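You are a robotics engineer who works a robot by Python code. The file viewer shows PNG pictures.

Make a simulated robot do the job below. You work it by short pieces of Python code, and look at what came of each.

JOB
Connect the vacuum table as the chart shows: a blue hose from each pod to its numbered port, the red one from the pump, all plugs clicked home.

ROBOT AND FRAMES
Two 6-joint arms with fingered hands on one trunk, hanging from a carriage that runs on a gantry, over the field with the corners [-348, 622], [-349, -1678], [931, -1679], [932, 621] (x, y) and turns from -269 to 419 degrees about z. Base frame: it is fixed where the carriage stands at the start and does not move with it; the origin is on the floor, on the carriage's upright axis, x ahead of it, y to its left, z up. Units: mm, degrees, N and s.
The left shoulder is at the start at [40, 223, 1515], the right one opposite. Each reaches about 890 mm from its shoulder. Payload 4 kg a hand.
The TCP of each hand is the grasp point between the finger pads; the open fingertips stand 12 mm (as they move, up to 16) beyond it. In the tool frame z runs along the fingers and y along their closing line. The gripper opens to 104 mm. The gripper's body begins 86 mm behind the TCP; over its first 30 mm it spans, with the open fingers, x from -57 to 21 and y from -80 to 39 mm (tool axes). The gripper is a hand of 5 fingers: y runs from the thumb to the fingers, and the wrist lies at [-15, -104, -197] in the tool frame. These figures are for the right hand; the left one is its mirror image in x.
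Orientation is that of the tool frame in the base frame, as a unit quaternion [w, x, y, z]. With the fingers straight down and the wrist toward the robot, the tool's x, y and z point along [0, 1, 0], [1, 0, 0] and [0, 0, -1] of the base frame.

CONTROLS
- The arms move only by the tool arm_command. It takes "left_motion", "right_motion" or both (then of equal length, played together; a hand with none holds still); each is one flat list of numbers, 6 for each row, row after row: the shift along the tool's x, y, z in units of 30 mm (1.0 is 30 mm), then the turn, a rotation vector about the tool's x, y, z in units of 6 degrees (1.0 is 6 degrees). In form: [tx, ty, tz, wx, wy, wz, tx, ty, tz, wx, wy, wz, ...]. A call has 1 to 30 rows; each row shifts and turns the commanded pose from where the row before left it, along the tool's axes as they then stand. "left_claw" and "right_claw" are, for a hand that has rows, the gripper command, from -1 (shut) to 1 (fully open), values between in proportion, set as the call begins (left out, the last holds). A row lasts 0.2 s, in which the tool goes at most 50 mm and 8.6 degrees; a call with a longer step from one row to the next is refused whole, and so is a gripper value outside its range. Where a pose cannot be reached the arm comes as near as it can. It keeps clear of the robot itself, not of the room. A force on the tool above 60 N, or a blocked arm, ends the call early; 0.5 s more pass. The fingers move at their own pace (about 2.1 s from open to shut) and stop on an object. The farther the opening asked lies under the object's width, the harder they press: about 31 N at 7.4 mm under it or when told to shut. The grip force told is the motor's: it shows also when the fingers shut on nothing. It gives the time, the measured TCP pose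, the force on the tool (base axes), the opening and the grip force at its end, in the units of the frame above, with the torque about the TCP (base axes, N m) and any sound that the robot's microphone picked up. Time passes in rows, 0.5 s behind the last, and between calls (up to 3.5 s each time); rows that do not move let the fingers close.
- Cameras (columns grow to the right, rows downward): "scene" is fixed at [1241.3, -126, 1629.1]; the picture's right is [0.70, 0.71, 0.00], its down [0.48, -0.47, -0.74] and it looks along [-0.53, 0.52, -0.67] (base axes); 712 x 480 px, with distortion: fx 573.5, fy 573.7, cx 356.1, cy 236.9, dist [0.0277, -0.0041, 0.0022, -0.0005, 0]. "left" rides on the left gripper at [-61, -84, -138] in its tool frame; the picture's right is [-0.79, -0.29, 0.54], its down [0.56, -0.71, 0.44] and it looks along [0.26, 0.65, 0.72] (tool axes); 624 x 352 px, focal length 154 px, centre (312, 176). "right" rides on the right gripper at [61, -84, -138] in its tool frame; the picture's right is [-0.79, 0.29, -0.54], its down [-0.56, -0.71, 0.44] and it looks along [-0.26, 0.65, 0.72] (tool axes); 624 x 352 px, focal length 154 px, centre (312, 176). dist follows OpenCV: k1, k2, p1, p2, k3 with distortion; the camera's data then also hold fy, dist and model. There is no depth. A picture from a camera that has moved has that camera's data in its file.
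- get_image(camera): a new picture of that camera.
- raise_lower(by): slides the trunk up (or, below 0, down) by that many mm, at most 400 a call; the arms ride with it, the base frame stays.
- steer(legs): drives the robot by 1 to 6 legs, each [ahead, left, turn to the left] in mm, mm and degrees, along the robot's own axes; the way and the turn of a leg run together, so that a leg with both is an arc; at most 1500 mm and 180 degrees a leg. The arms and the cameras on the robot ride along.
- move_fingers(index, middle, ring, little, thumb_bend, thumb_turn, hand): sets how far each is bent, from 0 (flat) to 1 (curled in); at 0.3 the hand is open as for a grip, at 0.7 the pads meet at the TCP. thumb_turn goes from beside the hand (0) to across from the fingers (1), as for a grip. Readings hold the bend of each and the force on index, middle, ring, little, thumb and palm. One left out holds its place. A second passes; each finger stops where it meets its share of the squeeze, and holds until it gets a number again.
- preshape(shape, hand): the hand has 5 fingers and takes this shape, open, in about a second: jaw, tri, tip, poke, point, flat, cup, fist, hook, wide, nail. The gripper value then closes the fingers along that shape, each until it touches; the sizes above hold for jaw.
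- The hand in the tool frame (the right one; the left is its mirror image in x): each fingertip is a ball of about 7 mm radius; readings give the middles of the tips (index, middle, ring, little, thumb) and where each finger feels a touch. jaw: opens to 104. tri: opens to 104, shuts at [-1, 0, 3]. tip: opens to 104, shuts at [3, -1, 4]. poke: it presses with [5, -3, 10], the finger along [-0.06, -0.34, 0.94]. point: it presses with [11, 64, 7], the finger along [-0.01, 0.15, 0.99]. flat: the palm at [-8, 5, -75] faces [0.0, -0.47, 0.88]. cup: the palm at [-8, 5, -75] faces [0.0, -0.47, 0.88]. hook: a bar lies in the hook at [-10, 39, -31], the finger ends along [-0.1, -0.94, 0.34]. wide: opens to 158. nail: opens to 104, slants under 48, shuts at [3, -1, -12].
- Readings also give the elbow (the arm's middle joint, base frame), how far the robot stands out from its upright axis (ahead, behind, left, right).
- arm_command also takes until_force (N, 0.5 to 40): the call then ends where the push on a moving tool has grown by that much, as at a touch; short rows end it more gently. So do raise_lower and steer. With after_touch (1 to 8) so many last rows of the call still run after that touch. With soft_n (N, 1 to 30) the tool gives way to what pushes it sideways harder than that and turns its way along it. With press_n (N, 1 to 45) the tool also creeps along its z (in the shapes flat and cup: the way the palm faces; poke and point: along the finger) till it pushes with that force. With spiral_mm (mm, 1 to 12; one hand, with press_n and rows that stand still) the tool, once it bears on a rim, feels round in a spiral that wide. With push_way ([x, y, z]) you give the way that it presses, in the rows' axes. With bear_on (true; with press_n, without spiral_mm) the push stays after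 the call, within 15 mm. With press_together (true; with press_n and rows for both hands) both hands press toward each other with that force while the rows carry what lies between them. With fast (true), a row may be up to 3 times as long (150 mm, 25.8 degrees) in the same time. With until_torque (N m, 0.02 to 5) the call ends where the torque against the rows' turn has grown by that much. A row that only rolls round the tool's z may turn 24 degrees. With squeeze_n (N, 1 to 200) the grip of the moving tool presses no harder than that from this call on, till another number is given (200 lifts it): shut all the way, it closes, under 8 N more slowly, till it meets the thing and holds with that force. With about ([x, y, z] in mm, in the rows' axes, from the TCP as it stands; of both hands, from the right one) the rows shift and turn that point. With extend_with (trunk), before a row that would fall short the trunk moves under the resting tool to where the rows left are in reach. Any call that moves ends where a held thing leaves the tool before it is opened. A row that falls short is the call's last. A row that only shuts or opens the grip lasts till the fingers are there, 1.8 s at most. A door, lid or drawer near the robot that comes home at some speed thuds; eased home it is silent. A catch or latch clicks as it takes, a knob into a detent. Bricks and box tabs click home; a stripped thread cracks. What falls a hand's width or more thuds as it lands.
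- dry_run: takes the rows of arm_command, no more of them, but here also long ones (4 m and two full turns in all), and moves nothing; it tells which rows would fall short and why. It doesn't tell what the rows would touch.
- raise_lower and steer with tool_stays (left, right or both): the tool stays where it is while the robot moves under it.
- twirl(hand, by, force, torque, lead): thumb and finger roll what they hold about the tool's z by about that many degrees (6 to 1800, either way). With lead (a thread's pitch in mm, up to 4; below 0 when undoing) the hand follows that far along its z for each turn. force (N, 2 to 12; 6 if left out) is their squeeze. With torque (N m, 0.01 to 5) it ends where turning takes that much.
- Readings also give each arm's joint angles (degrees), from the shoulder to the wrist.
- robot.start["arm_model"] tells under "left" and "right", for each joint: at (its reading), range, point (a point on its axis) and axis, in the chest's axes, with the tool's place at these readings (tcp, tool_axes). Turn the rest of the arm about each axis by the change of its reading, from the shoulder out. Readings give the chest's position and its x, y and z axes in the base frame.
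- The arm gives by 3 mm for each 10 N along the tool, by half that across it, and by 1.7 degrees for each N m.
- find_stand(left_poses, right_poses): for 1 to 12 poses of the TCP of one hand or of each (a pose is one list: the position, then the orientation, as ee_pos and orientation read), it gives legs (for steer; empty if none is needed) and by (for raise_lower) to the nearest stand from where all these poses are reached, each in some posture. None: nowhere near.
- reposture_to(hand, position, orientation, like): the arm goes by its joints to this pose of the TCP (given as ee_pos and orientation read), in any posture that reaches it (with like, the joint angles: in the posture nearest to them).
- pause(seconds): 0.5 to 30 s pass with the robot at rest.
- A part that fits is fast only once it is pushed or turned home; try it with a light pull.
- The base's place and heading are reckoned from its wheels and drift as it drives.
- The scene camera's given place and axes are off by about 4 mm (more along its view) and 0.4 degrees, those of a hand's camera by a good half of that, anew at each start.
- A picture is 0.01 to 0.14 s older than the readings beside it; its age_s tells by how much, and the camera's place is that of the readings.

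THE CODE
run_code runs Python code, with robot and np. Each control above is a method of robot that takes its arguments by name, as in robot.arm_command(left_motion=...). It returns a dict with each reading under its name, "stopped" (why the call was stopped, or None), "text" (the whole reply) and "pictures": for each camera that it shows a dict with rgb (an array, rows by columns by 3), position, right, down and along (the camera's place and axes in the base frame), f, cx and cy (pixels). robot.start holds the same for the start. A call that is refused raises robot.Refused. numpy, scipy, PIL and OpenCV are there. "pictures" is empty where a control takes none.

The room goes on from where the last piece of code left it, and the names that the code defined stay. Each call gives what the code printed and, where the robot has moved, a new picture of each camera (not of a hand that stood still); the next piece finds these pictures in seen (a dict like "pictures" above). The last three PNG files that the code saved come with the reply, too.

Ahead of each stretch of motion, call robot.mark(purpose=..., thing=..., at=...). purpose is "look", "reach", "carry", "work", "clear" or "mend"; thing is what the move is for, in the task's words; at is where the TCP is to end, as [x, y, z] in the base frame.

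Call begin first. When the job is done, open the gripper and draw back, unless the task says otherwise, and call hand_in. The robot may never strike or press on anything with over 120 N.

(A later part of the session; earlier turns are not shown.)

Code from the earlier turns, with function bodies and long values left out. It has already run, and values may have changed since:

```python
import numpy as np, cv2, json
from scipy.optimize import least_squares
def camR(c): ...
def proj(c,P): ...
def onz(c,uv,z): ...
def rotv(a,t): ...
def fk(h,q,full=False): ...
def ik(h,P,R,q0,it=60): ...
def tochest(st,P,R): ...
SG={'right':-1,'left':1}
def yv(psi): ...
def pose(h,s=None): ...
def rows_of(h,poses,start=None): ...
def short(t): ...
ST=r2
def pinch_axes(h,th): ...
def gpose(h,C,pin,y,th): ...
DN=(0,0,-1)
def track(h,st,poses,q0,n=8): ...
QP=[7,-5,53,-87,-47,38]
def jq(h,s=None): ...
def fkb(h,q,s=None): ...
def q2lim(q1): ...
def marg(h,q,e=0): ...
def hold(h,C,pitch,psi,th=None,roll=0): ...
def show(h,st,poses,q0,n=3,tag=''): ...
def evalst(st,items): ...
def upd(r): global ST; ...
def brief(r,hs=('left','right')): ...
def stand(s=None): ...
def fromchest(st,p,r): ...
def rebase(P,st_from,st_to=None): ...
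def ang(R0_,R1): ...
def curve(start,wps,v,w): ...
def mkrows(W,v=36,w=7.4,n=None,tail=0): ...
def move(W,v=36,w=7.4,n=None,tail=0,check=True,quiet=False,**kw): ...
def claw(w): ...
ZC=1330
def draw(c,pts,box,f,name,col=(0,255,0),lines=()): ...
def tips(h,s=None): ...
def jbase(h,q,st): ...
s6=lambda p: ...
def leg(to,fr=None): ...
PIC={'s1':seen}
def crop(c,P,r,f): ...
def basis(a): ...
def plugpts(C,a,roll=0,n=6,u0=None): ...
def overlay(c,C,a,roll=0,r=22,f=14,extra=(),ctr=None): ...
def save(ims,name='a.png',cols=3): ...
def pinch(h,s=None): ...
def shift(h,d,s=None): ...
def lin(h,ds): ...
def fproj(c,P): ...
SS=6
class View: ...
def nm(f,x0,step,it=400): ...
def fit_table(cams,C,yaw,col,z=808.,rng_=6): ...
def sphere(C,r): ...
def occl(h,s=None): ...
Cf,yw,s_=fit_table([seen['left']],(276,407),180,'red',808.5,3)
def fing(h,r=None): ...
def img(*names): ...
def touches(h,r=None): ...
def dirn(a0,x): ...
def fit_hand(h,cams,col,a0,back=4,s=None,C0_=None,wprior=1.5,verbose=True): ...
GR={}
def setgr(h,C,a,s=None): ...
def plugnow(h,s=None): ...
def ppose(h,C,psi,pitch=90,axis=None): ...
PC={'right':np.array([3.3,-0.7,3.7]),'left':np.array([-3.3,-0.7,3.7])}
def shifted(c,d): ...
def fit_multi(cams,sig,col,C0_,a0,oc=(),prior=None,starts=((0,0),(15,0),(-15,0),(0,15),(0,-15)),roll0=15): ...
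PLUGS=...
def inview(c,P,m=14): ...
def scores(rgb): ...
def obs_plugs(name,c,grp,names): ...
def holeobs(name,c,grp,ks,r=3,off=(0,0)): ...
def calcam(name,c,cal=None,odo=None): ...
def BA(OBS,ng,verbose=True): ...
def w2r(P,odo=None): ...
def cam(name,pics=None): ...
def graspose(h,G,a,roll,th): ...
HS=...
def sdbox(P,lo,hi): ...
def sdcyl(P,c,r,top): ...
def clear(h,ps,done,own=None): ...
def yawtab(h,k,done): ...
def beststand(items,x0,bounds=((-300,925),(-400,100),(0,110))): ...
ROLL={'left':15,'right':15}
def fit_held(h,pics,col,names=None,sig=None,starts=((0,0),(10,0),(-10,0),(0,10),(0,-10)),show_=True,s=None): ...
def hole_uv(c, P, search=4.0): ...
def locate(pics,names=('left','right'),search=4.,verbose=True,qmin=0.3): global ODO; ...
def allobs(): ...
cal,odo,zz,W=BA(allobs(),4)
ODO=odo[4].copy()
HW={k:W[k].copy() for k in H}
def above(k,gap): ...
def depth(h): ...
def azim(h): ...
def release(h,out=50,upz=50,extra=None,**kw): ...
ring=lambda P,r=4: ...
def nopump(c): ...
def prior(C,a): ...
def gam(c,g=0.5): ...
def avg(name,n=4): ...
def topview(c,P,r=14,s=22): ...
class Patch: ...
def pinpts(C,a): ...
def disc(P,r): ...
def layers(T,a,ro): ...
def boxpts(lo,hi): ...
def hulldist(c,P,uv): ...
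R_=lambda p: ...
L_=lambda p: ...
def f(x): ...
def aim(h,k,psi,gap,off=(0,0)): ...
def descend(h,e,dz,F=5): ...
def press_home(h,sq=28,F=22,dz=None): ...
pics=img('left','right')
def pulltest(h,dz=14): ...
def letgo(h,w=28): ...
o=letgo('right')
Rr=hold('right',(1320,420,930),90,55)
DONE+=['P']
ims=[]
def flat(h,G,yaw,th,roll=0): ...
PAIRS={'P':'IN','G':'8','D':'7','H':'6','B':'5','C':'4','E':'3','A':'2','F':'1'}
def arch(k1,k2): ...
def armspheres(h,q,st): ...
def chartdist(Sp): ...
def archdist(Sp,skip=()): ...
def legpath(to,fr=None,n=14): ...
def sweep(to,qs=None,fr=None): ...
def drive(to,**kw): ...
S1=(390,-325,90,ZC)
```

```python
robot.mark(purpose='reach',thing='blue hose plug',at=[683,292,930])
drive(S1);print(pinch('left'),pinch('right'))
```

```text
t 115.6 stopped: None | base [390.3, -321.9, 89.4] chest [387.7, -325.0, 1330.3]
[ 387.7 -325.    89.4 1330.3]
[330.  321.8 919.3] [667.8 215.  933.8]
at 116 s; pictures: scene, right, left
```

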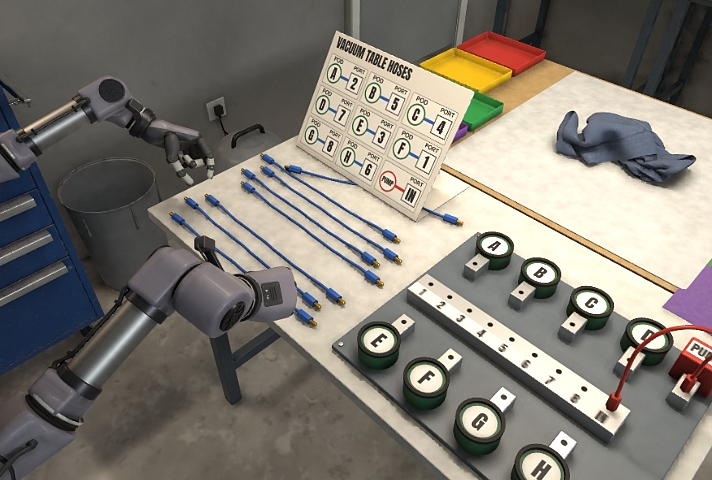

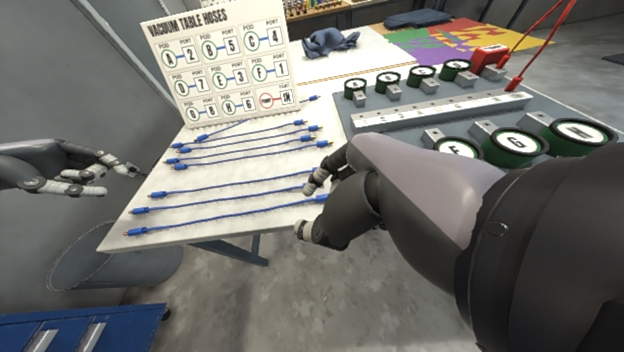

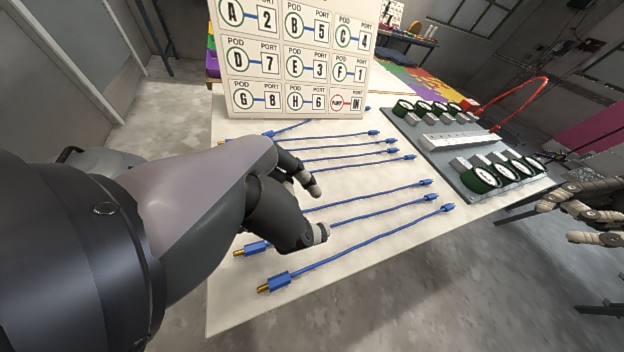

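```python
PW={k:W[k].copy() for k in W if k[0]=='b'};ZT=800.1;ZA=807.1
def handocc(s=None):
    s=s or ST;out=[]
    for h in('left','right'):
        P,R=pose(h,s);out+=occl(h,s)+[sphere(P+R@(x[:3]*[-SG[h],1,1]),x[3]+4) for x in HS[[4,5,8,9,10,11,12,13,14,15,17,18]]]
    return out
def hidden(c,P,oc,m=9):
    uv=fproj(c,P)[0];dP=np.linalg.norm(P-c['position'])
    for o in oc:
        if ((o-c['position'])@camR(c)[:,2]).min()<5 or np.linalg.norm(o.mean(0)-c['position'])>dP: continue
        if hulldist(c,o,uv)>-m: return True
    return False
def locate_plugs(pics,names=('left','right'),skip=()):
    global ODO
    ob=[];oc=handocc()
    for n in names:
        c=cam(n,pics)
        for k in PW:
            C=w2r(PW[k]);a=yv(PLUGS[k][2]-ODO[2])
            if k in skip or not inview(c,C,22) or np.linalg.norm(C-c['position'])>520 or hidden(c,C,oc): continue
            v=View(dict(c),C,'blue')
            def f(d): v.c['cx']=c['cx']+d[0];v.c['cy']=c['cy']+d[1];return -v.score(C,a,0)
            g=min([(i,j) for i in(-4,0,4) for j in(-4,0,4)],key=f);o=nm(f,g,[1.5,1.5],80)
            area=v.mask(plugpts(C,a)[0]).sum()/SS**2
            if -o.fun/area>0.6: ob.append((n,k,c,fproj(c,C)[0]+o.x,0.3+0.015*np.sqrt(area)))
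    o0=ODO.copy()
    if not ob: print('nothing seen');return ob
    def f(x): return np.concatenate([(fproj(c,w2r(PW[k],x))[0]-uv)/s for n,k,c,uv,s in ob]+[(x-o0)/[8,8,0.6]])
    ODO=least_squares(f,o0,loss='cauchy').x
    print('ODO',np.round(ODO,2).tolist(),' '.join('%s%s(%.1f,%.1f)'%(n[0],k,*(onz(c,uv,ZA)-w2r(PW[k]))[:2]) for n,k,c,uv,s in ob));return ob
PIC['s17']=seen
ob=locate_plugs(seen)
Cp=w2r(PW['b1R']);THF=35
robot.mark(purpose='reach',thing='blue hose plug',at=np.round(Cp).tolist())
gp=flat('right',Cp+[-4,0,26],0,THF)
show('right',stand(),[pose('right'),(gp[0]+[0,-15,45],gp[1]),gp],jq('right'))
move({'right':[(gp[0]+[0,-10,35],gp[1]),gp]},v=30,right_claw=claw(26),squeeze_n=6);fing('right')
pics=img('right','scene')
for z in (806,807.1,808): print(fit_table([cam('right',pics)],Cp,0,'blue',z,3))
print('scene',fit_table([cam('scene',pics)],Cp,0,'blue',ZA,3),Cp,pinch('right'))
Cf,yw,_=fit_table([cam('right',pics)],Cp,0,'blue',ZA,3)
save([overlay(cam(n,pics),Cf,yv(yw),r=26,f=10,extra=tips('right')[[0,4]]) for n in('right','scene')])
```

```text
ODO [0.58, 1.9, 0.07] lb1L(0.4,-0.3) lb1R(-2.5,0.1) lb2L(0.5,0.7) lb2R(-2.5,0.0) lb3R(-3.0,-0.5) rb1L(-0.3,0.0)
 right (387.7, -325.0, 89.40408578786533, 1330.3) min margin 0.9 first [  6.3  20.6 106.6  37.3 -67.1  42.8] last [ 26.4 -10.2  39.  -91.  -54.5  46.6]
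Traceback (most recent call last):
  File "code83", line 38, in <module>
    move({'right':[(gp[0]+[0,-10,35],gp[1]),gp]},v=30,right_claw=claw(26),squeeze_n=6);fing('right')
    ~~~~^^^^^^^^^^^^^^^^^^^^^^^^^^^^^^^^^^^^^^^^^^^^^^^^^^^^^^^^^^^^^^^^^^^^^^^^^^^^^^
  File "code14", line 46, in move
    if 'fall short' in t and 'no row' not in t.lower(): raise RuntimeError(short(t))
                                                        ^^^^^^^^^^^^^^^^^^^^^^^^^^^^
RuntimeError: right hand would fall short: row 11, 12, 13, 14, 15, 16 (row 11: the arm would meet the robot's body; short by 6.0 mm and 4.0 degrees; another posture of the arm reaches the last pose; with extend_with the robot looks for a place
at 116 s; pictures: scene
```

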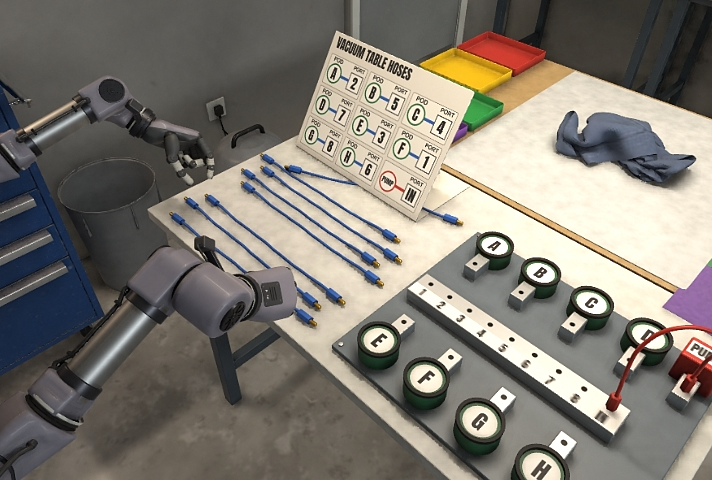

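```python
way=[hold('right',Cp+[2,-12,62],28,90,THF),gp]
show('right',stand(),[pose('right')]+way,jq('right'),6)
move({'right':way},v=30,right_claw=claw(26),squeeze_n=6);fing('right')
pics=img('right','scene')
for z in (806,807.1,808): print(fit_table([cam('right',pics)],Cp,0,'blue',z,3))
print('scene',fit_table([cam('scene',pics)],Cp,0,'blue',ZA,3),Cp,pinch('right'))
Cf,yw,_=fit_table([cam('right',pics)],Cp,0,'blue',ZA,3)
save([overlay(cam(n,pics),Cf,yv(yw),r=26,f=10,extra=tips('right')[[0,4]]) for n in('right','scene')])
```

```text
right (387.7, -325.0, 89.40408578786533, 1330.3) min margin 3.0 first [  6.3  20.6 106.6  37.3 -67.1  42.8] last [ 26.4 -10.2  39.  -91.  -54.5  46.6]
t 118.9 stopped: None | base [390.0, -322.2, 89.4] chest [387.3, -325.4, 1330.3]
  right pos [679.3, 289.2, 836.0] F [0.5, -0.7, 0.0] M [0.02, 0.01, -0.03] w 23.8 grip 0.0 ff [0.0, 0.0, 0.1, 0.1, 0.0, 0.0] q [ 26.8 -10.3  38.1 -91.2 -54.8  47.1]
   > right joints allow a turn about the tool's z of: [20.0, -90.0]
right tips [ 6.9 19.1  3.9] [  0.4 -21.    3.3] bend [0.6, 0.93, 0.95, 0.96, 0.61, 1.0] ff [0.0, 0.0, 0.1, 0.1, 0.0, 0.0] w 23.8 grip 0.0 []
(array([700. , 294.8, 806. ]), np.float64(5.353841962658873), np.float64(159.48089596397216))
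(array([696. , 293.1, 807.1]), np.float64(6.3239085018836905), np.float64(159.7780478811266))
(array([692.7, 291.7, 808. ]), np.float64(6.967340575368537), np.float64(159.3453956313624))
scene (array([685.7, 289.2, 807.1]), np.float64(2.0689061475613677), np.float64(125.27682629247198)) [686.  289.3 807.1] [680.4 289.2 831.1]
at 119 s; pictures: scene, right, a.png
```

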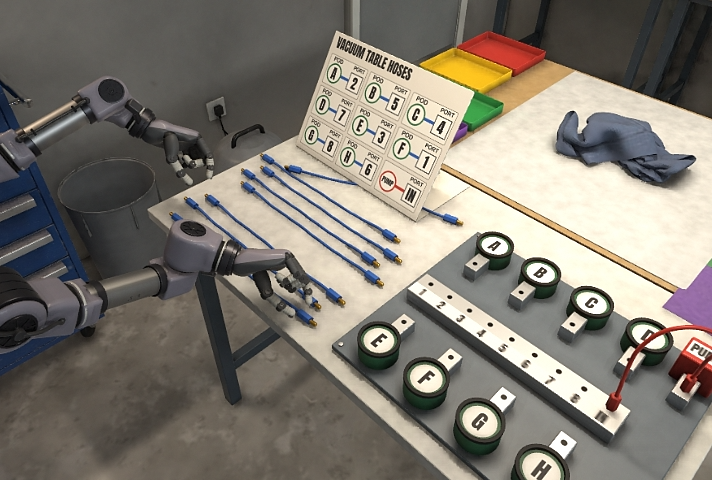

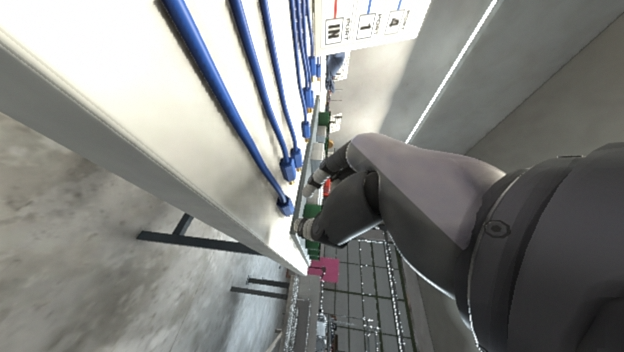

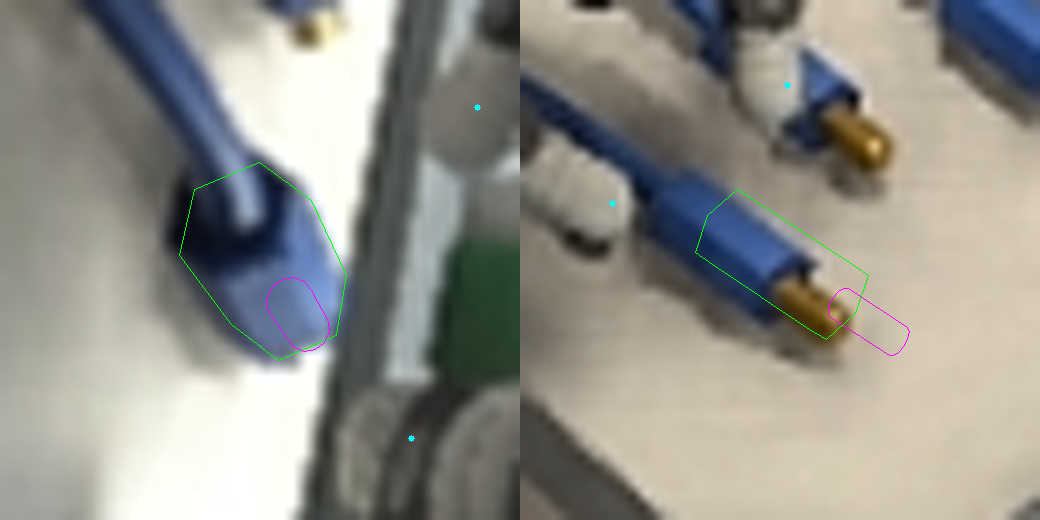

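```python
Cp=np.array([686,289.3,ZA])
gp=flat('right',Cp+[-3,-3.5,10],1,THF)
move({'right':[gp]},n=3,quiet=True);e=gp[0]-pose('right')[0];print(e)
r=upd(robot.arm_command(right_motion=lin('right',[(e[0],e[1],-1)]+[(0,0,-1.5)]*8+[(0,0,0.5)]),until_force=1.8,after_touch=1));brief(r,['right']);fing('right');print(tips('right')[[0,4]])
pics=img('right','scene')
save([overlay(cam(n,pics),Cp,yv(1),r=26,f=12,extra=tips('right')[[0,4]]) for n in('right','scene')])
```

```text
[-1.1  2.1 -0.8]
t 122.3 stopped: None | base [390.0, -322.2, 89.4] chest [387.3, -325.5, 1330.3]
  right pos [682.4, 288.1, 814.3] F [-0.5, 1.1, 0.6] M [0.0, 0.0, 0.01] w 23.9 grip 0.1 ff [0.0, 0.1, 0.0, 0.1, 0.4, 0.1] q [ 27.5  -9.   32.8 -94.2 -52.9  52.9]
   > right_touch: [-, -, -, -, [2.4, -23.2, 11.5]]
   > right joints allow a turn about the tool's z of: [20.0, -90.0]
   > a touch in row 8; it went on from row 10
right tips [ 6.9 19.1  3.9] [  0.4 -21.    3.3] bend [0.6, 0.93, 0.95, 0.96, 0.61, 1.0] ff [0.0, 0.1, 0.0, 0.1, 0.4, 0.1] w 23.9 grip 0.1 ['right_touch: [-, -, -, -, [2.4, -23.2, 11.5]]']
[[683.7 308.3 809.9]
 [682.6 267.7 808.4]]
at 122 s; pictures: scene, right, a.png
```

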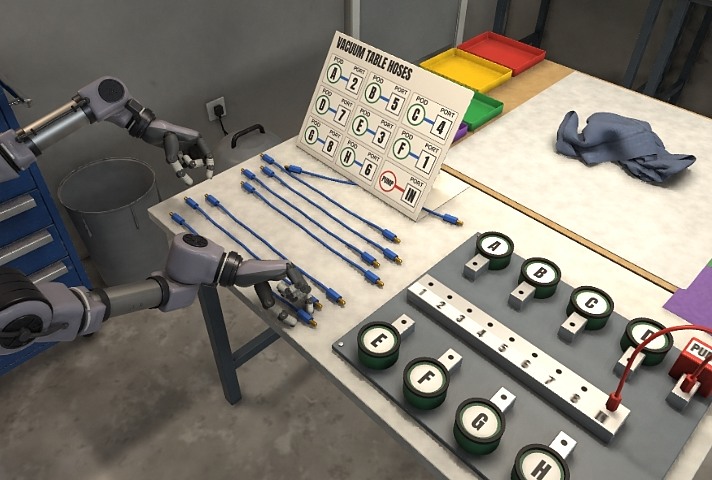

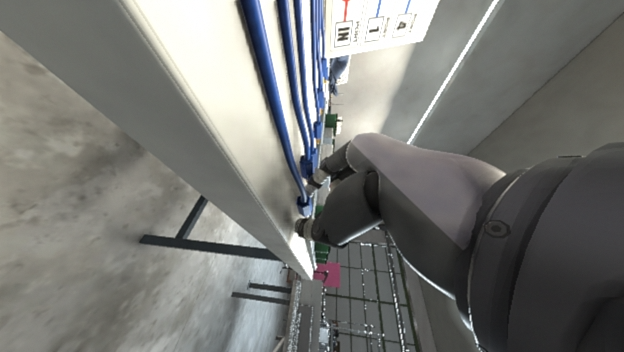

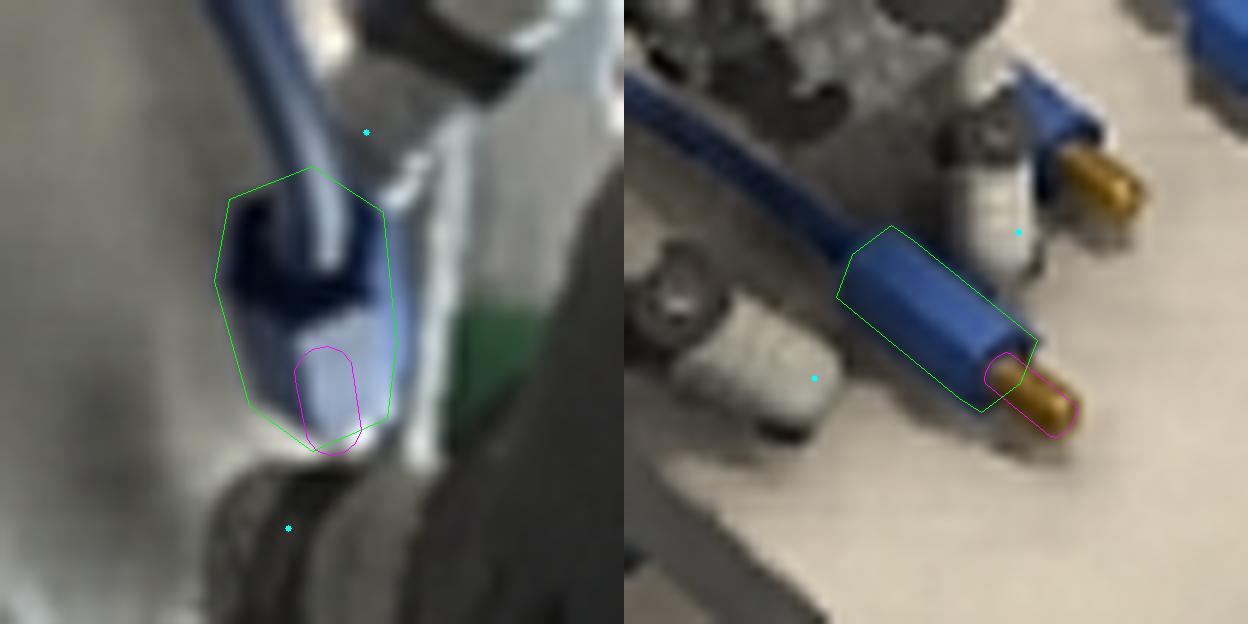

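```python
r=upd(robot.arm_command(right_motion=lin('right',[(0,1.0,0.2)]+[(0,0,0)]*6),right_claw=-1,squeeze_n=6));brief(r,['right']);fing('right')
def contacts(h):
    t=touches(h);P,R=pose(h);ft=np.array(ST[h+'_fingertips'])
    if t[0] is None or t[4] is None: print('no two touches');return
    print('span %.1f'%np.linalg.norm(t[0]-t[4]),'idx n',R@(t[0]-ft[0]),'thumb n',R@(t[4]-ft[4]),'pts',P+R@t[0],P+R@t[4])
contacts('right')
pics=img('right','scene')
save([overlay(cam(n,pics),Cp,yv(1),r=26,f=12,extra=tips('right')[[0,4]]) for n in('right','scene')])
```

```text
t 123.8 stopped: None | base [390.0, -322.2, 89.4] chest [387.3, -325.4, 1330.3]
  right pos [683.6, 289.5, 816.1] F [-0.8, 0.6, 1.3] M [0.06, 0.03, 0.04] w 8.0 grip 2.7 ff [3.5, 0.0, 0.1, 0.0, 3.5, 0.0] q [ 27.6  -9.   33.  -94.  -52.8  52.7]
   > right_touch: [[7.1, 4.3, 5.7], -, -, -, [1.9, -9.5, 4.1]]
   > right joints allow a turn about the tool's z of: [20.0, -90.0]
right tips [ 6.1 10.2  5. ] [ -1.2 -12.7   3. ] bend [0.67, 0.97, 0.99, 1.0, 0.65, 1.0] ff [3.5, 0.0, 0.1, 0.0, 3.5, 0.0] w 8.0 grip 2.7 ['right_touch: [[7.1, 4.3, 5.7], -, -, -, [1.9, -9.5, 4.1]]']
span 14.8 idx n [-0.6 -5.5 -2.3] thumb n [-0.5  3.8 -2.5] pts [684.7 295.3 807.9] [684.9 280.7 810.5]
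at 124 s; pictures: scene, right, a.png
```

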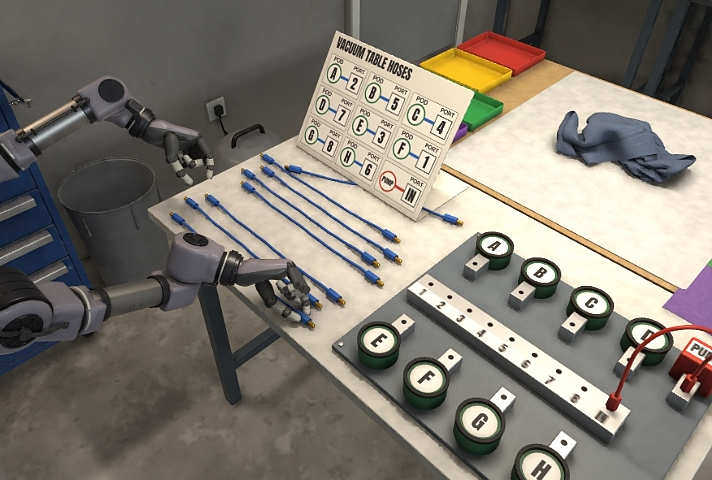

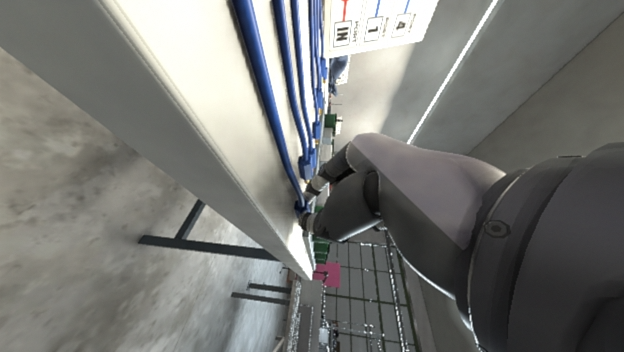

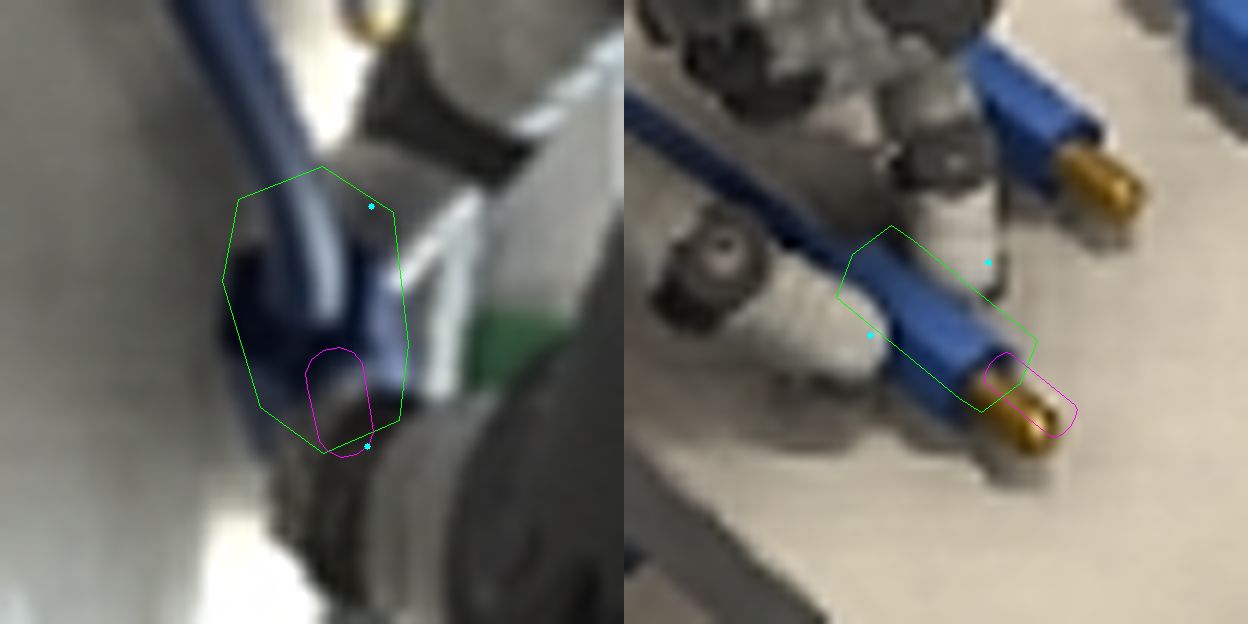

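```python
def downway(h): return [float(x) for x in pose(h)[1].T@np.array([0,0,-1.])]
robot.mark(purpose='mend',thing='blue hose plug',at=[683,288,814])
r=upd(robot.arm_command(right_motion=lin('right',[(0,-2,0),(0,0,0),(0,0,0),(0,0,0)]),right_claw=claw(24),press_n=3,push_way=downway('right')));brief(r,['right']);fing('right');print(tips('right')[[0,4]])
r=upd(robot.arm_command(right_motion=[0.]*6*8,right_claw=-1,squeeze_n=6,press_n=3,push_way=downway('right')));brief(r,['right']);fing('right');contacts('right')
pics=img('right','scene')
save([overlay(cam(n,pics),Cp+[0,-3,0],yv(1),r=26,f=12,extra=tips('right')[[0,4]]) for n in('right','scene')])
```

```text
t 125.1 stopped: None | base [390.0, -322.2, 89.4] chest [387.3, -325.5, 1330.2]
  right pos [682.8, 285.6, 814.6] F [-0.2, 0.1, 0.2] M [0.01, 0.01, -0.01] w 24.0 grip 0.0 ff [0.0, 0.0, 0.0, 0.0, 0.1, 0.0] q [ 27.1  -9.1  33.6 -94.  -52.9  52.5]
   > right joints allow a turn about the tool's z of: [20.0, -90.0]
right tips [ 6.8 19.6  4.9] [ -0.9 -20.7   2.9] bend [0.6, 0.94, 0.96, 0.97, 0.6, 1.0] ff [0.0, 0.0, 0.0, 0.0, 0.1, 0.0] w 24.0 grip 0.0 []
[[685.1 306.2 809.8]
 [683.4 265.2 810. ]]
t 127.9 stopped: None | base [390.0, -322.2, 89.4] chest [387.3, -325.3, 1330.3]
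  right pos [683.3, 287.5, 814.7] F [-0.7, 1.2, 2.8] M [-0.01, 0.03, 0.02] w 9.2 grip 6.2 ff [6.4, 0.0, 0.0, 0.1, 5.5, 0.0] q [ 27.2  -9.1  33.4 -94.1 -52.8  52.7]
   > right_touch: [[6.6, 6.5, 5.3], -, -, -, [2.8, -9.9, 5.5]]
   > right joints allow a turn about the tool's z of: [20.0, -90.0]
right tips [ 5.8 10.6  4.5] [ -1.4 -14.3   3.2] bend [0.67, 1.0, 1.0, 1.0, 0.65, 1.0] ff [6.4, 0.0, 0.0, 0.1, 5.5, 0.0] w 9.2 grip 6.2 ['right_touch: [[6.6, 6.5, 5.3], -, -, -, [2.8, -9.9, 5.5]]']
span 16.8 idx n [-0.2 -3.8 -1.8] thumb n [-0.   5.2 -3.9] pts [684.6 295.3 807.5] [685.2 278.5 807.5]
at 128 s; pictures: scene, a.png
```

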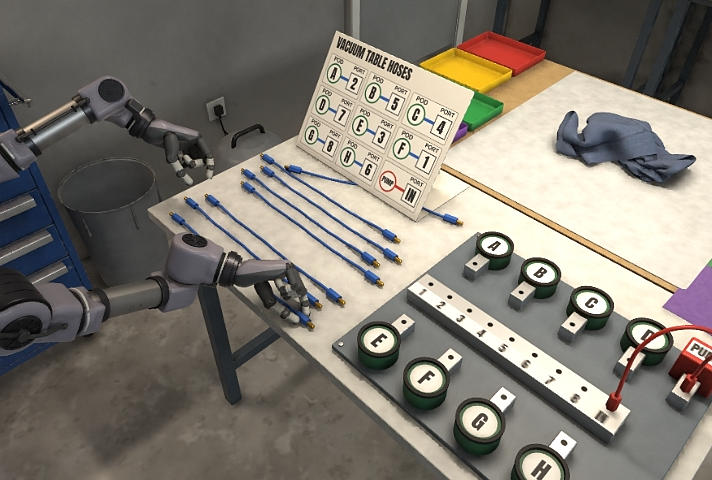

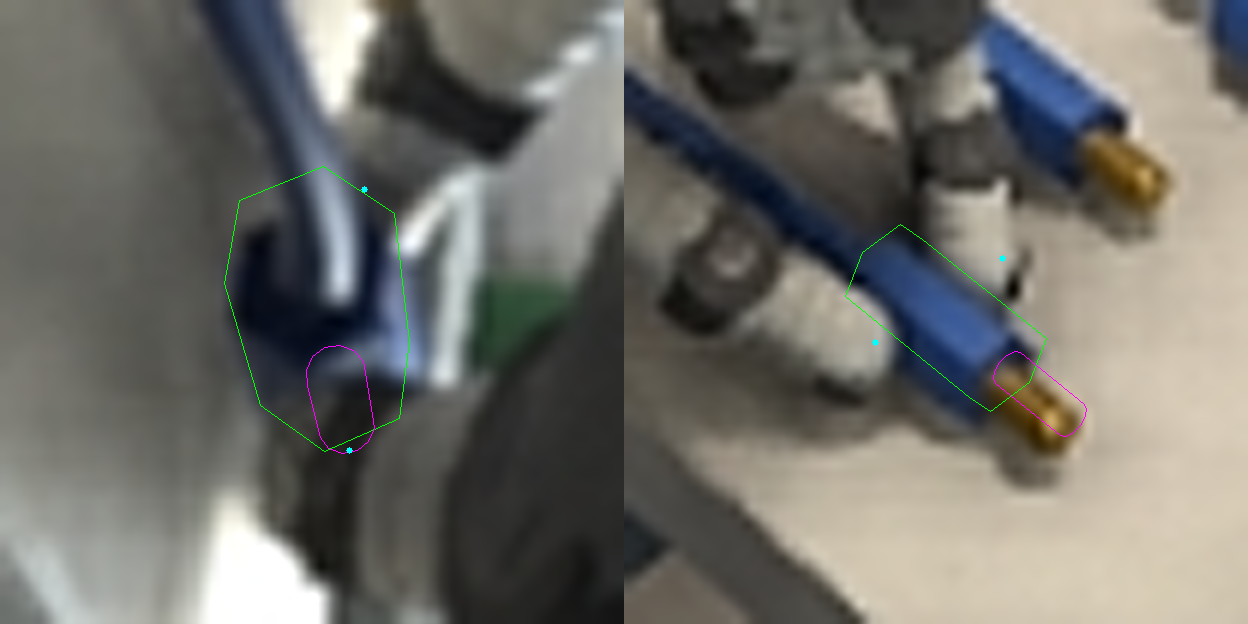

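```python
robot.mark(purpose='carry',thing='blue hose',at=[681,288,835])
r=upd(robot.arm_command(right_motion=lin('right',[(0,0,5),(-1,0,8),(-1,0,8),(0,0,0)])));brief(r,['right']);fing('right');contacts('right')
pics=img('right','scene')
GR['right']=(PC['right']+3*pinch_axes('right',THF)[0],pinch_axes('right',THF)[0]);ROLL['right']=0
C,a,ims=fit_held('right',pics,'blue',['right','scene'],starts=((0,0),));save(ims)
```

```text
t 129.2 stopped: stopped in row 4 (right hand): the held thing left the tool; the commanded pose is now the measured one | base [390.0, -322.2, 89.4] chest [387.3, -325.5, 1330.3]
  right pos [680.8, 286.4, 833.6] F [-0.5, 0.1, 0.0] M [-0.03, 0.02, 0.0] w 0.3 grip 4.4 ff [0.0, 0.1, 0.0, 0.1, 0.1, 0.0] q [ 25.2 -10.   40.3 -91.2 -53.2  46.5]
   > right joints allow a turn about the tool's z of: [20.0, -100.0]
   > stopped in row 4 (right hand): the held thing left the tool; the commanded pose is now the measured one
right tips [6.2 5.  5.5] [-0.7 -7.1  3.4] bend [0.68, 0.93, 0.95, 0.96, 0.7, 1.0] ff [0.0, 0.1, 0.0, 0.1, 0.1, 0.0] w 0.3 grip 4.4 []
no two touches
C [693.2 285.2 828.9] axis [100.  -2.  -0.] roll 17 offs [ 0.4 -0.5 -3.4  6.6] score 23
  tool C [-3.6 -0.7 12.8] axis [-57.   9.  82.] back 10.4 off [ 0.   0.6 -0.3] tilt 90.0
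at 130 s; pictures: scene, right, a.png
```

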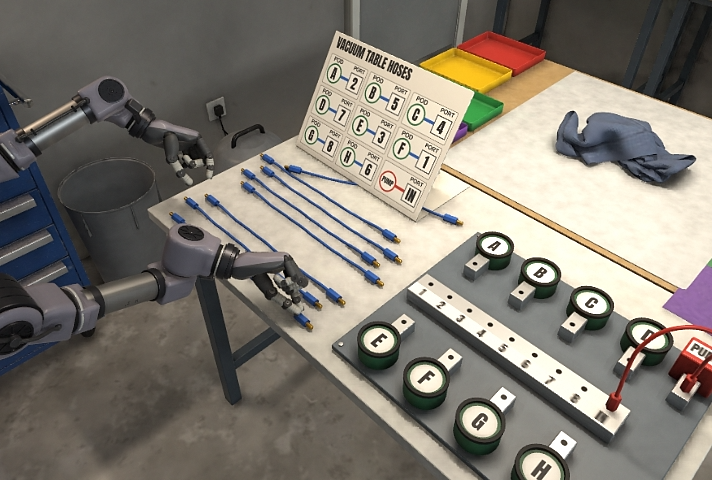

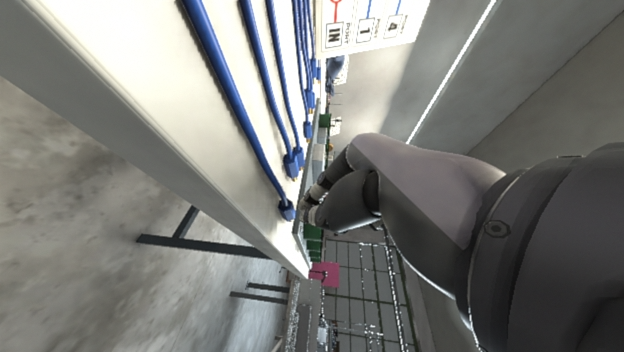

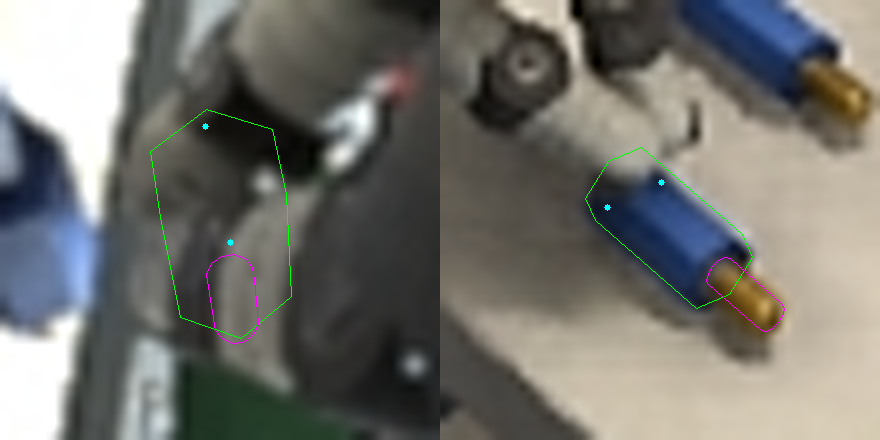

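```python
robot.mark(purpose='mend',thing='blue hose plug',at=[681,287,834])
r=upd(robot.preshape(shape='nail',hand='right'));fing('right')
r=upd(robot.arm_command(right_motion=[0.]*6,right_claw=claw(24)));fing('right');print(r['right_fingertips'])
pics=img('right','scene','left');PIC['nail']=pics
ims=[]
for n,rr,f in(('scene',34,10),('right',34,10)):
    im,o=crop(cam(n,pics),tips('right')[[0,4]].mean(0),rr,f)
    for P in tips('right'): cv2.circle(im,tuple(int(x) for x in (proj(cam(n,pics),P)-o+.5)*f),3,(0,255,255),-1)
    ims.append(im)
save(ims)
```

```text
right tips [11.1 54.   3.7] [ -0.1 -57.3   2. ] bend [0.32, 0.93, 0.95, 0.96, 0.35, 0.98] ff [0.0, 0.0, 0.0, 0.0, 0.0, 0.0] w 96.1 grip 0.0 []
right tips [  8.1  17.4 -11.6] [  0.2 -19.5 -12.9] bend [0.71, 0.93, 0.95, 0.96, 0.5, 1.0] ff [0.0, 0.0, 0.0, 0.0, 0.0, 0.0] w 24.2 grip 0.1 []
[[8.1, 17.4, -11.6], [-9.9, -4.5, -46.9], [-26.1, -6.7, -54.9], [-42.7, -9.5, -61.4], [0.2, -19.5, -12.9]]
at 134 s; pictures: scene, right, a.png
```

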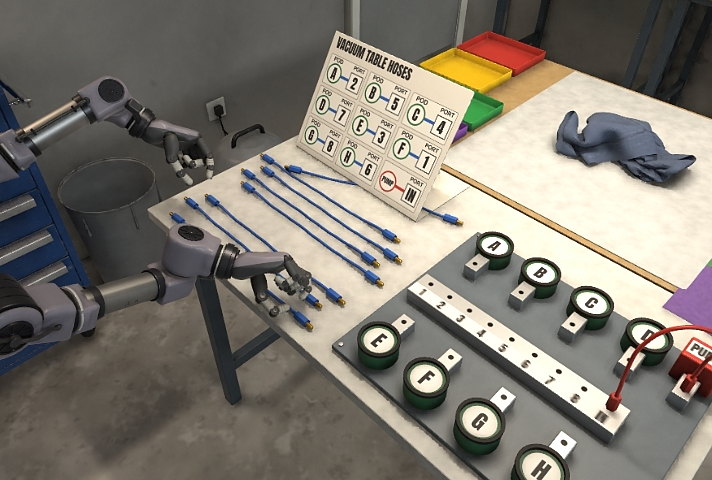

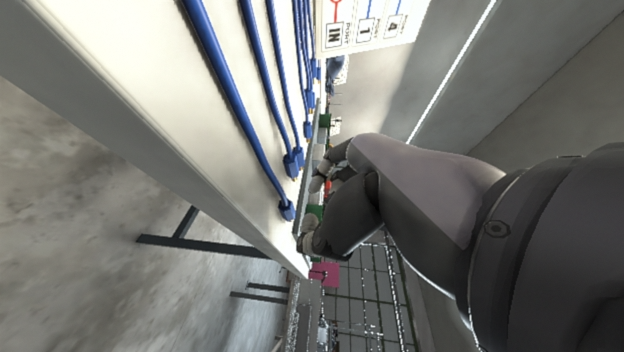

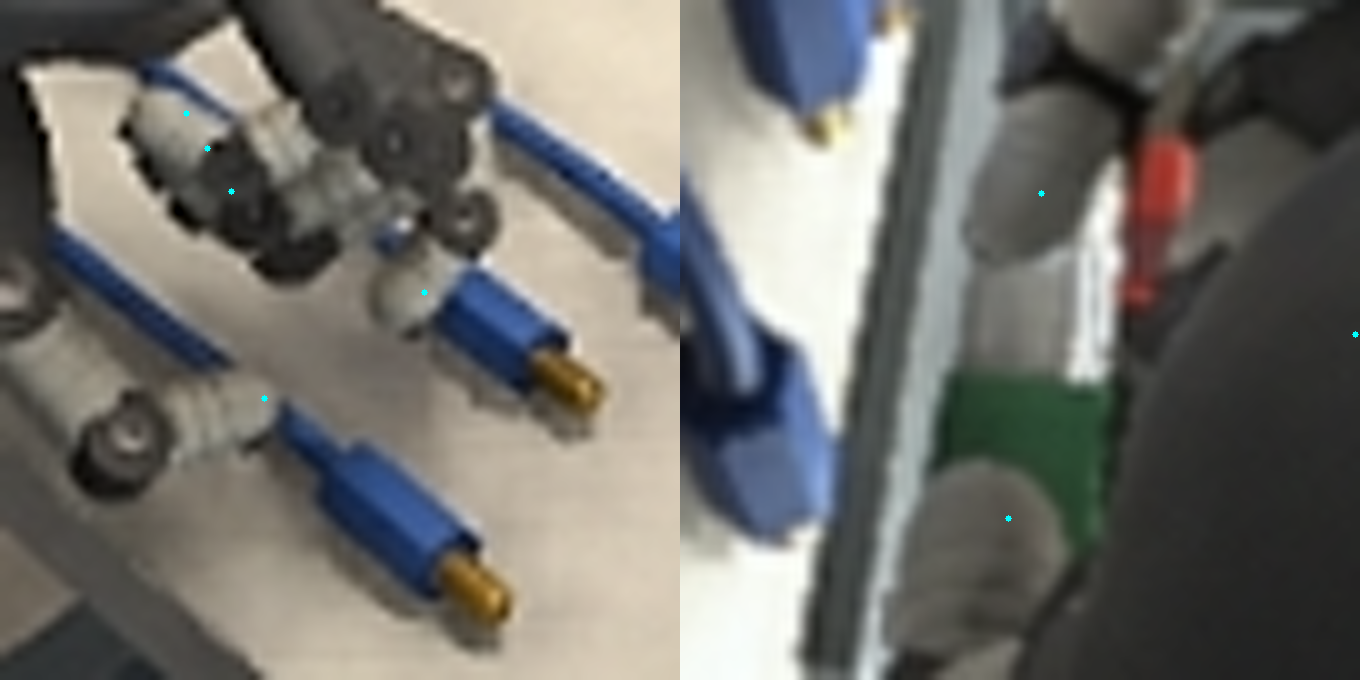

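```python
pics=PIC['nail']
Cp,yw,_=fit_table([cam('scene',pics)],(686,282),0,'blue',ZA,4);print(Cp,yw,fit_table([cam('right',pics)],Cp,0,'blue',808.5,3))
def nailpose(h,G,yaw):
    s=-SG[h];a=yv(yaw);y=np.cross([0,0,1.],a)*s
    yt=np.array([s*7.6,30,1.0]);yt/=np.linalg.norm(yt);zt=np.array([0,0,1.]);zt-=yt*(zt@yt);zt/=np.linalg.norm(zt)
    R=np.array([y,DN,np.cross(y,DN)]).T@np.array([yt,zt,np.cross(yt,zt)])
    return np.array(G,float)-R@np.array([s*4.0,-1,-12.3]),R
gp=nailpose('right',Cp+[0,0,7],yw)
way=[hold('right',Cp+[0,0,32],25,90,THF),(gp[0]+[0,0,18],gp[1]),gp]
show('right',stand(),[pose('right')]+way,jq('right'),4)
robot.mark(purpose='reach',thing='blue hose plug',at=np.round(gp[0]).tolist())
move({'right':way},v=25);fing('right');print(tips('right')[[0,4]])
pics=img('right','scene')
save([overlay(cam(n,pics),Cp,yv(yw),r=30,f=10,extra=tips('right')[[0,4]]) for n in('right','scene')])
print(fit_table([cam('right',pics)],Cp,0,'blue',ZA,3))
```

```text
[686.  281.3 807.1] -0.9575329508406017 (array([683.7, 279.8, 808.5]), np.float64(6.870633200919631), np.float64(164.95700959909513))
 right (387.3, -325.5, 89.41554487382234, 1330.3) min margin 3.7 first [ 25.3 -10.   40.2 -91.  -53.2  46.4] last [ 20.8   0.   68.2 -11.1 -51.5  18.7]
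t 136.8 stopped: None | base [390.0, -322.2, 89.4] chest [387.3, -325.5, 1330.3]
  right pos [691.2, 281.6, 800.5] F [0.0, -0.1, 0.7] M [-0.02, 0.0, 0.03] w 24.2 grip 0.1 ff [0.1, 0.1, 0.0, 0.0, 0.0, 0.1] q [ 20.8   0.2  68.  -10.7 -51.4  18.6]
   > right joints allow a turn about the tool's z of: [80.0, -80.0]
right tips [  8.1  17.4 -11.6] [  0.2 -19.5 -12.9] bend [0.72, 0.93, 0.95, 0.96, 0.5, 1.0] ff [0.1, 0.1, 0.0, 0.0, 0.0, 0.1] w 24.2 grip 0.1 []
[[687.9 300.1 812.8]
 [686.  262.4 812.8]]
(array([689.7, 283.8, 807.1]), np.float64(-0.7888876465449826), np.float64(289.7145257971931))
at 137 s; pictures: scene, right, a.png
```

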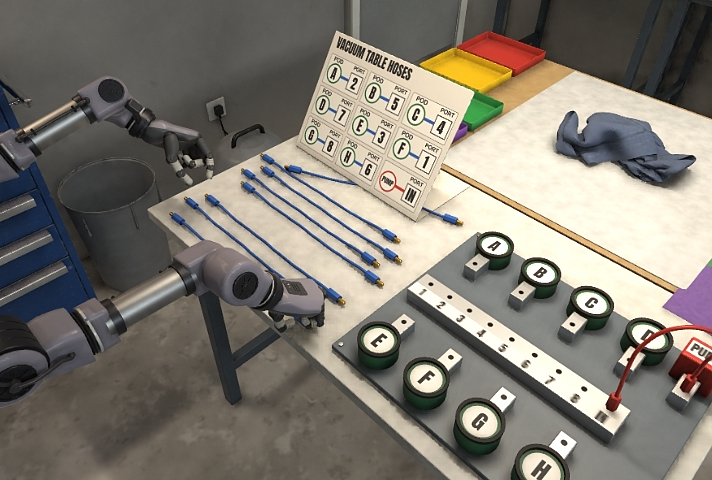

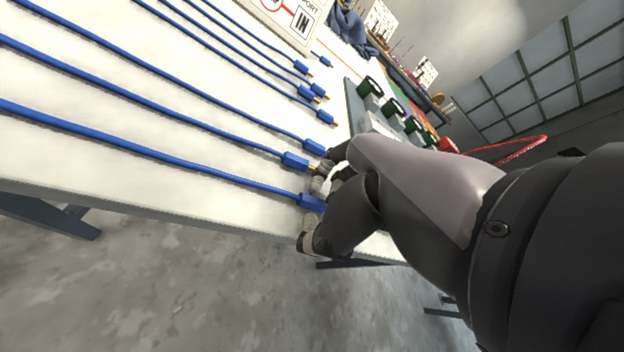

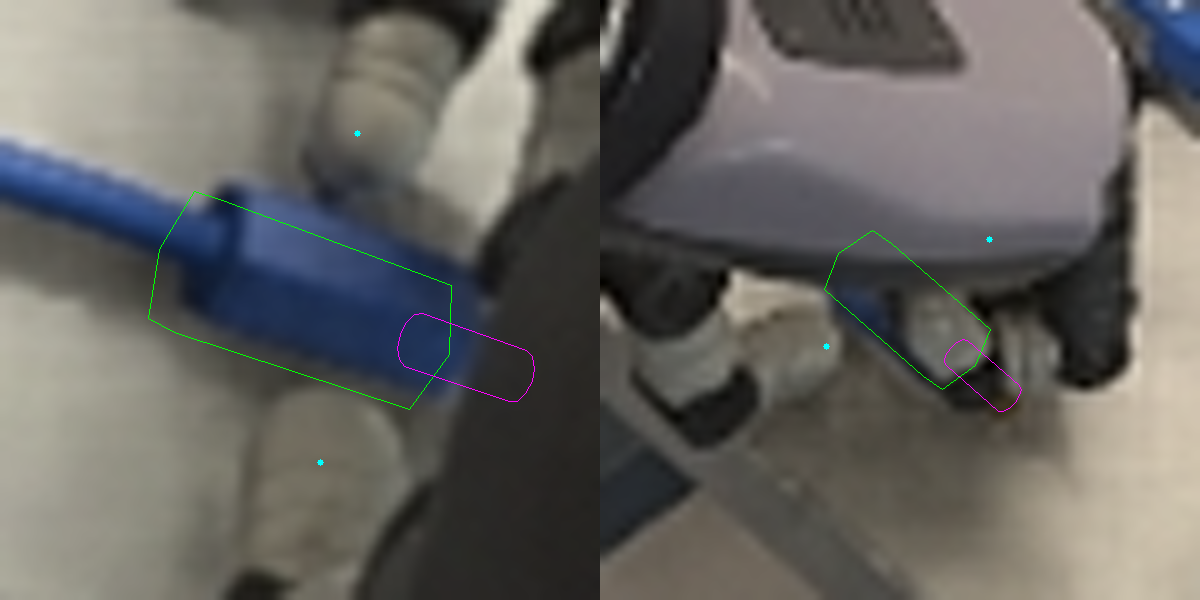

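```python
r=upd(robot.arm_command(right_motion=lin('right',[(0.5,1.5,-1.5),(0,0,-1.5)]+[(0,0,0)]*5),press_n=3,push_way=downway('right')));brief(r,['right']);fing('right');print(tips('right')[[0,4]])
if r['right_contact_force'][2]<1.5:
    r=upd(robot.arm_command(right_motion=[0.]*6*5,press_n=3,push_way=downway('right')));brief(r,['right']);fing('right');print(tips('right')[[0,4]])
r=upd(robot.arm_command(right_motion=[0.]*6*7,right_claw=-1,squeeze_n=5,press_n=3,push_way=downway('right')));brief(r,['right']);fing('right');contacts('right')
pics=img('right','scene')
save([overlay(cam(n,pics),Cp+[2,1.5,0],yv(yw),r=30,f=10,extra=tips('right')[[0,4]]) for n in('right','scene')])
```

```text
t 138.4 stopped: None | base [390.0, -322.2, 89.4] chest [387.3, -325.5, 1330.2]
  right pos [690.9, 283.8, 795.4] F [-0.2, -0.1, 2.0] M [-0.02, 0.01, 0.01] w 24.7 grip 0.1 ff [0.0, 0.0, 0.0, 0.0, 2.0, 0.0] q [ 21.3   0.2  66.2 -10.9 -50.   18.9]
   > right_touch: [-, -, -, -, [3.7, -17.7, -5.3]]
   > right joints allow a turn about the tool's z of: [80.0, -80.0]
right tips [  8.1  17.4 -11.6] [  0.9 -19.9 -13.7] bend [0.72, 0.93, 0.95, 0.96, 0.5, 1.0] ff [0.0, 0.0, 0.0, 0.0, 2.0, 0.0] w 24.7 grip 0.1 ['right_touch: [-, -, -, -, [3.7, -17.7, -5.3]]']
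[[687.6 302.3 807.7]
 [684.9 264.4 808.5]]
t 140.6 stopped: None | base [390.0, -322.2, 89.4] chest [387.4, -325.5, 1330.2]
  right pos [690.4, 284.5, 793.6] F [-0.7, -1.6, 2.8] M [-0.01, 0.05, -0.02] w 13.2 grip 5.1 ff [4.6, 0.1, 0.0, 0.1, 6.2, 0.0] q [ 21.3   0.2  66.  -10.9 -49.8  18.9]
   > right_touch: [[6.0, 6.7, -12.0], -, -, -, [2.4, -11.5, -11.0]]
   > right joints allow a turn about the tool's z of: [80.0, -80.0]
right tips [  7.9  10.8 -11.5] [  0.4 -15.5 -13.8] bend [0.74, 1.0, 1.0, 1.0, 0.5, 1.0] ff [4.6, 0.1, 0.0, 0.1, 6.2, 0.0] w 13.2 grip 5.1 ['right_touch: [[6.0, 6.7, -12.0], -, -, -, [2.4, -11.5, -11.0]]']
span 18.6 idx n [ 0.8 -4.5  0.3] thumb n [-0.9  4.5 -2.6] pts [686.4 292.1 805.9] [685.1 273.6 804.2]
at 141 s; pictures: scene, right, a.png
```

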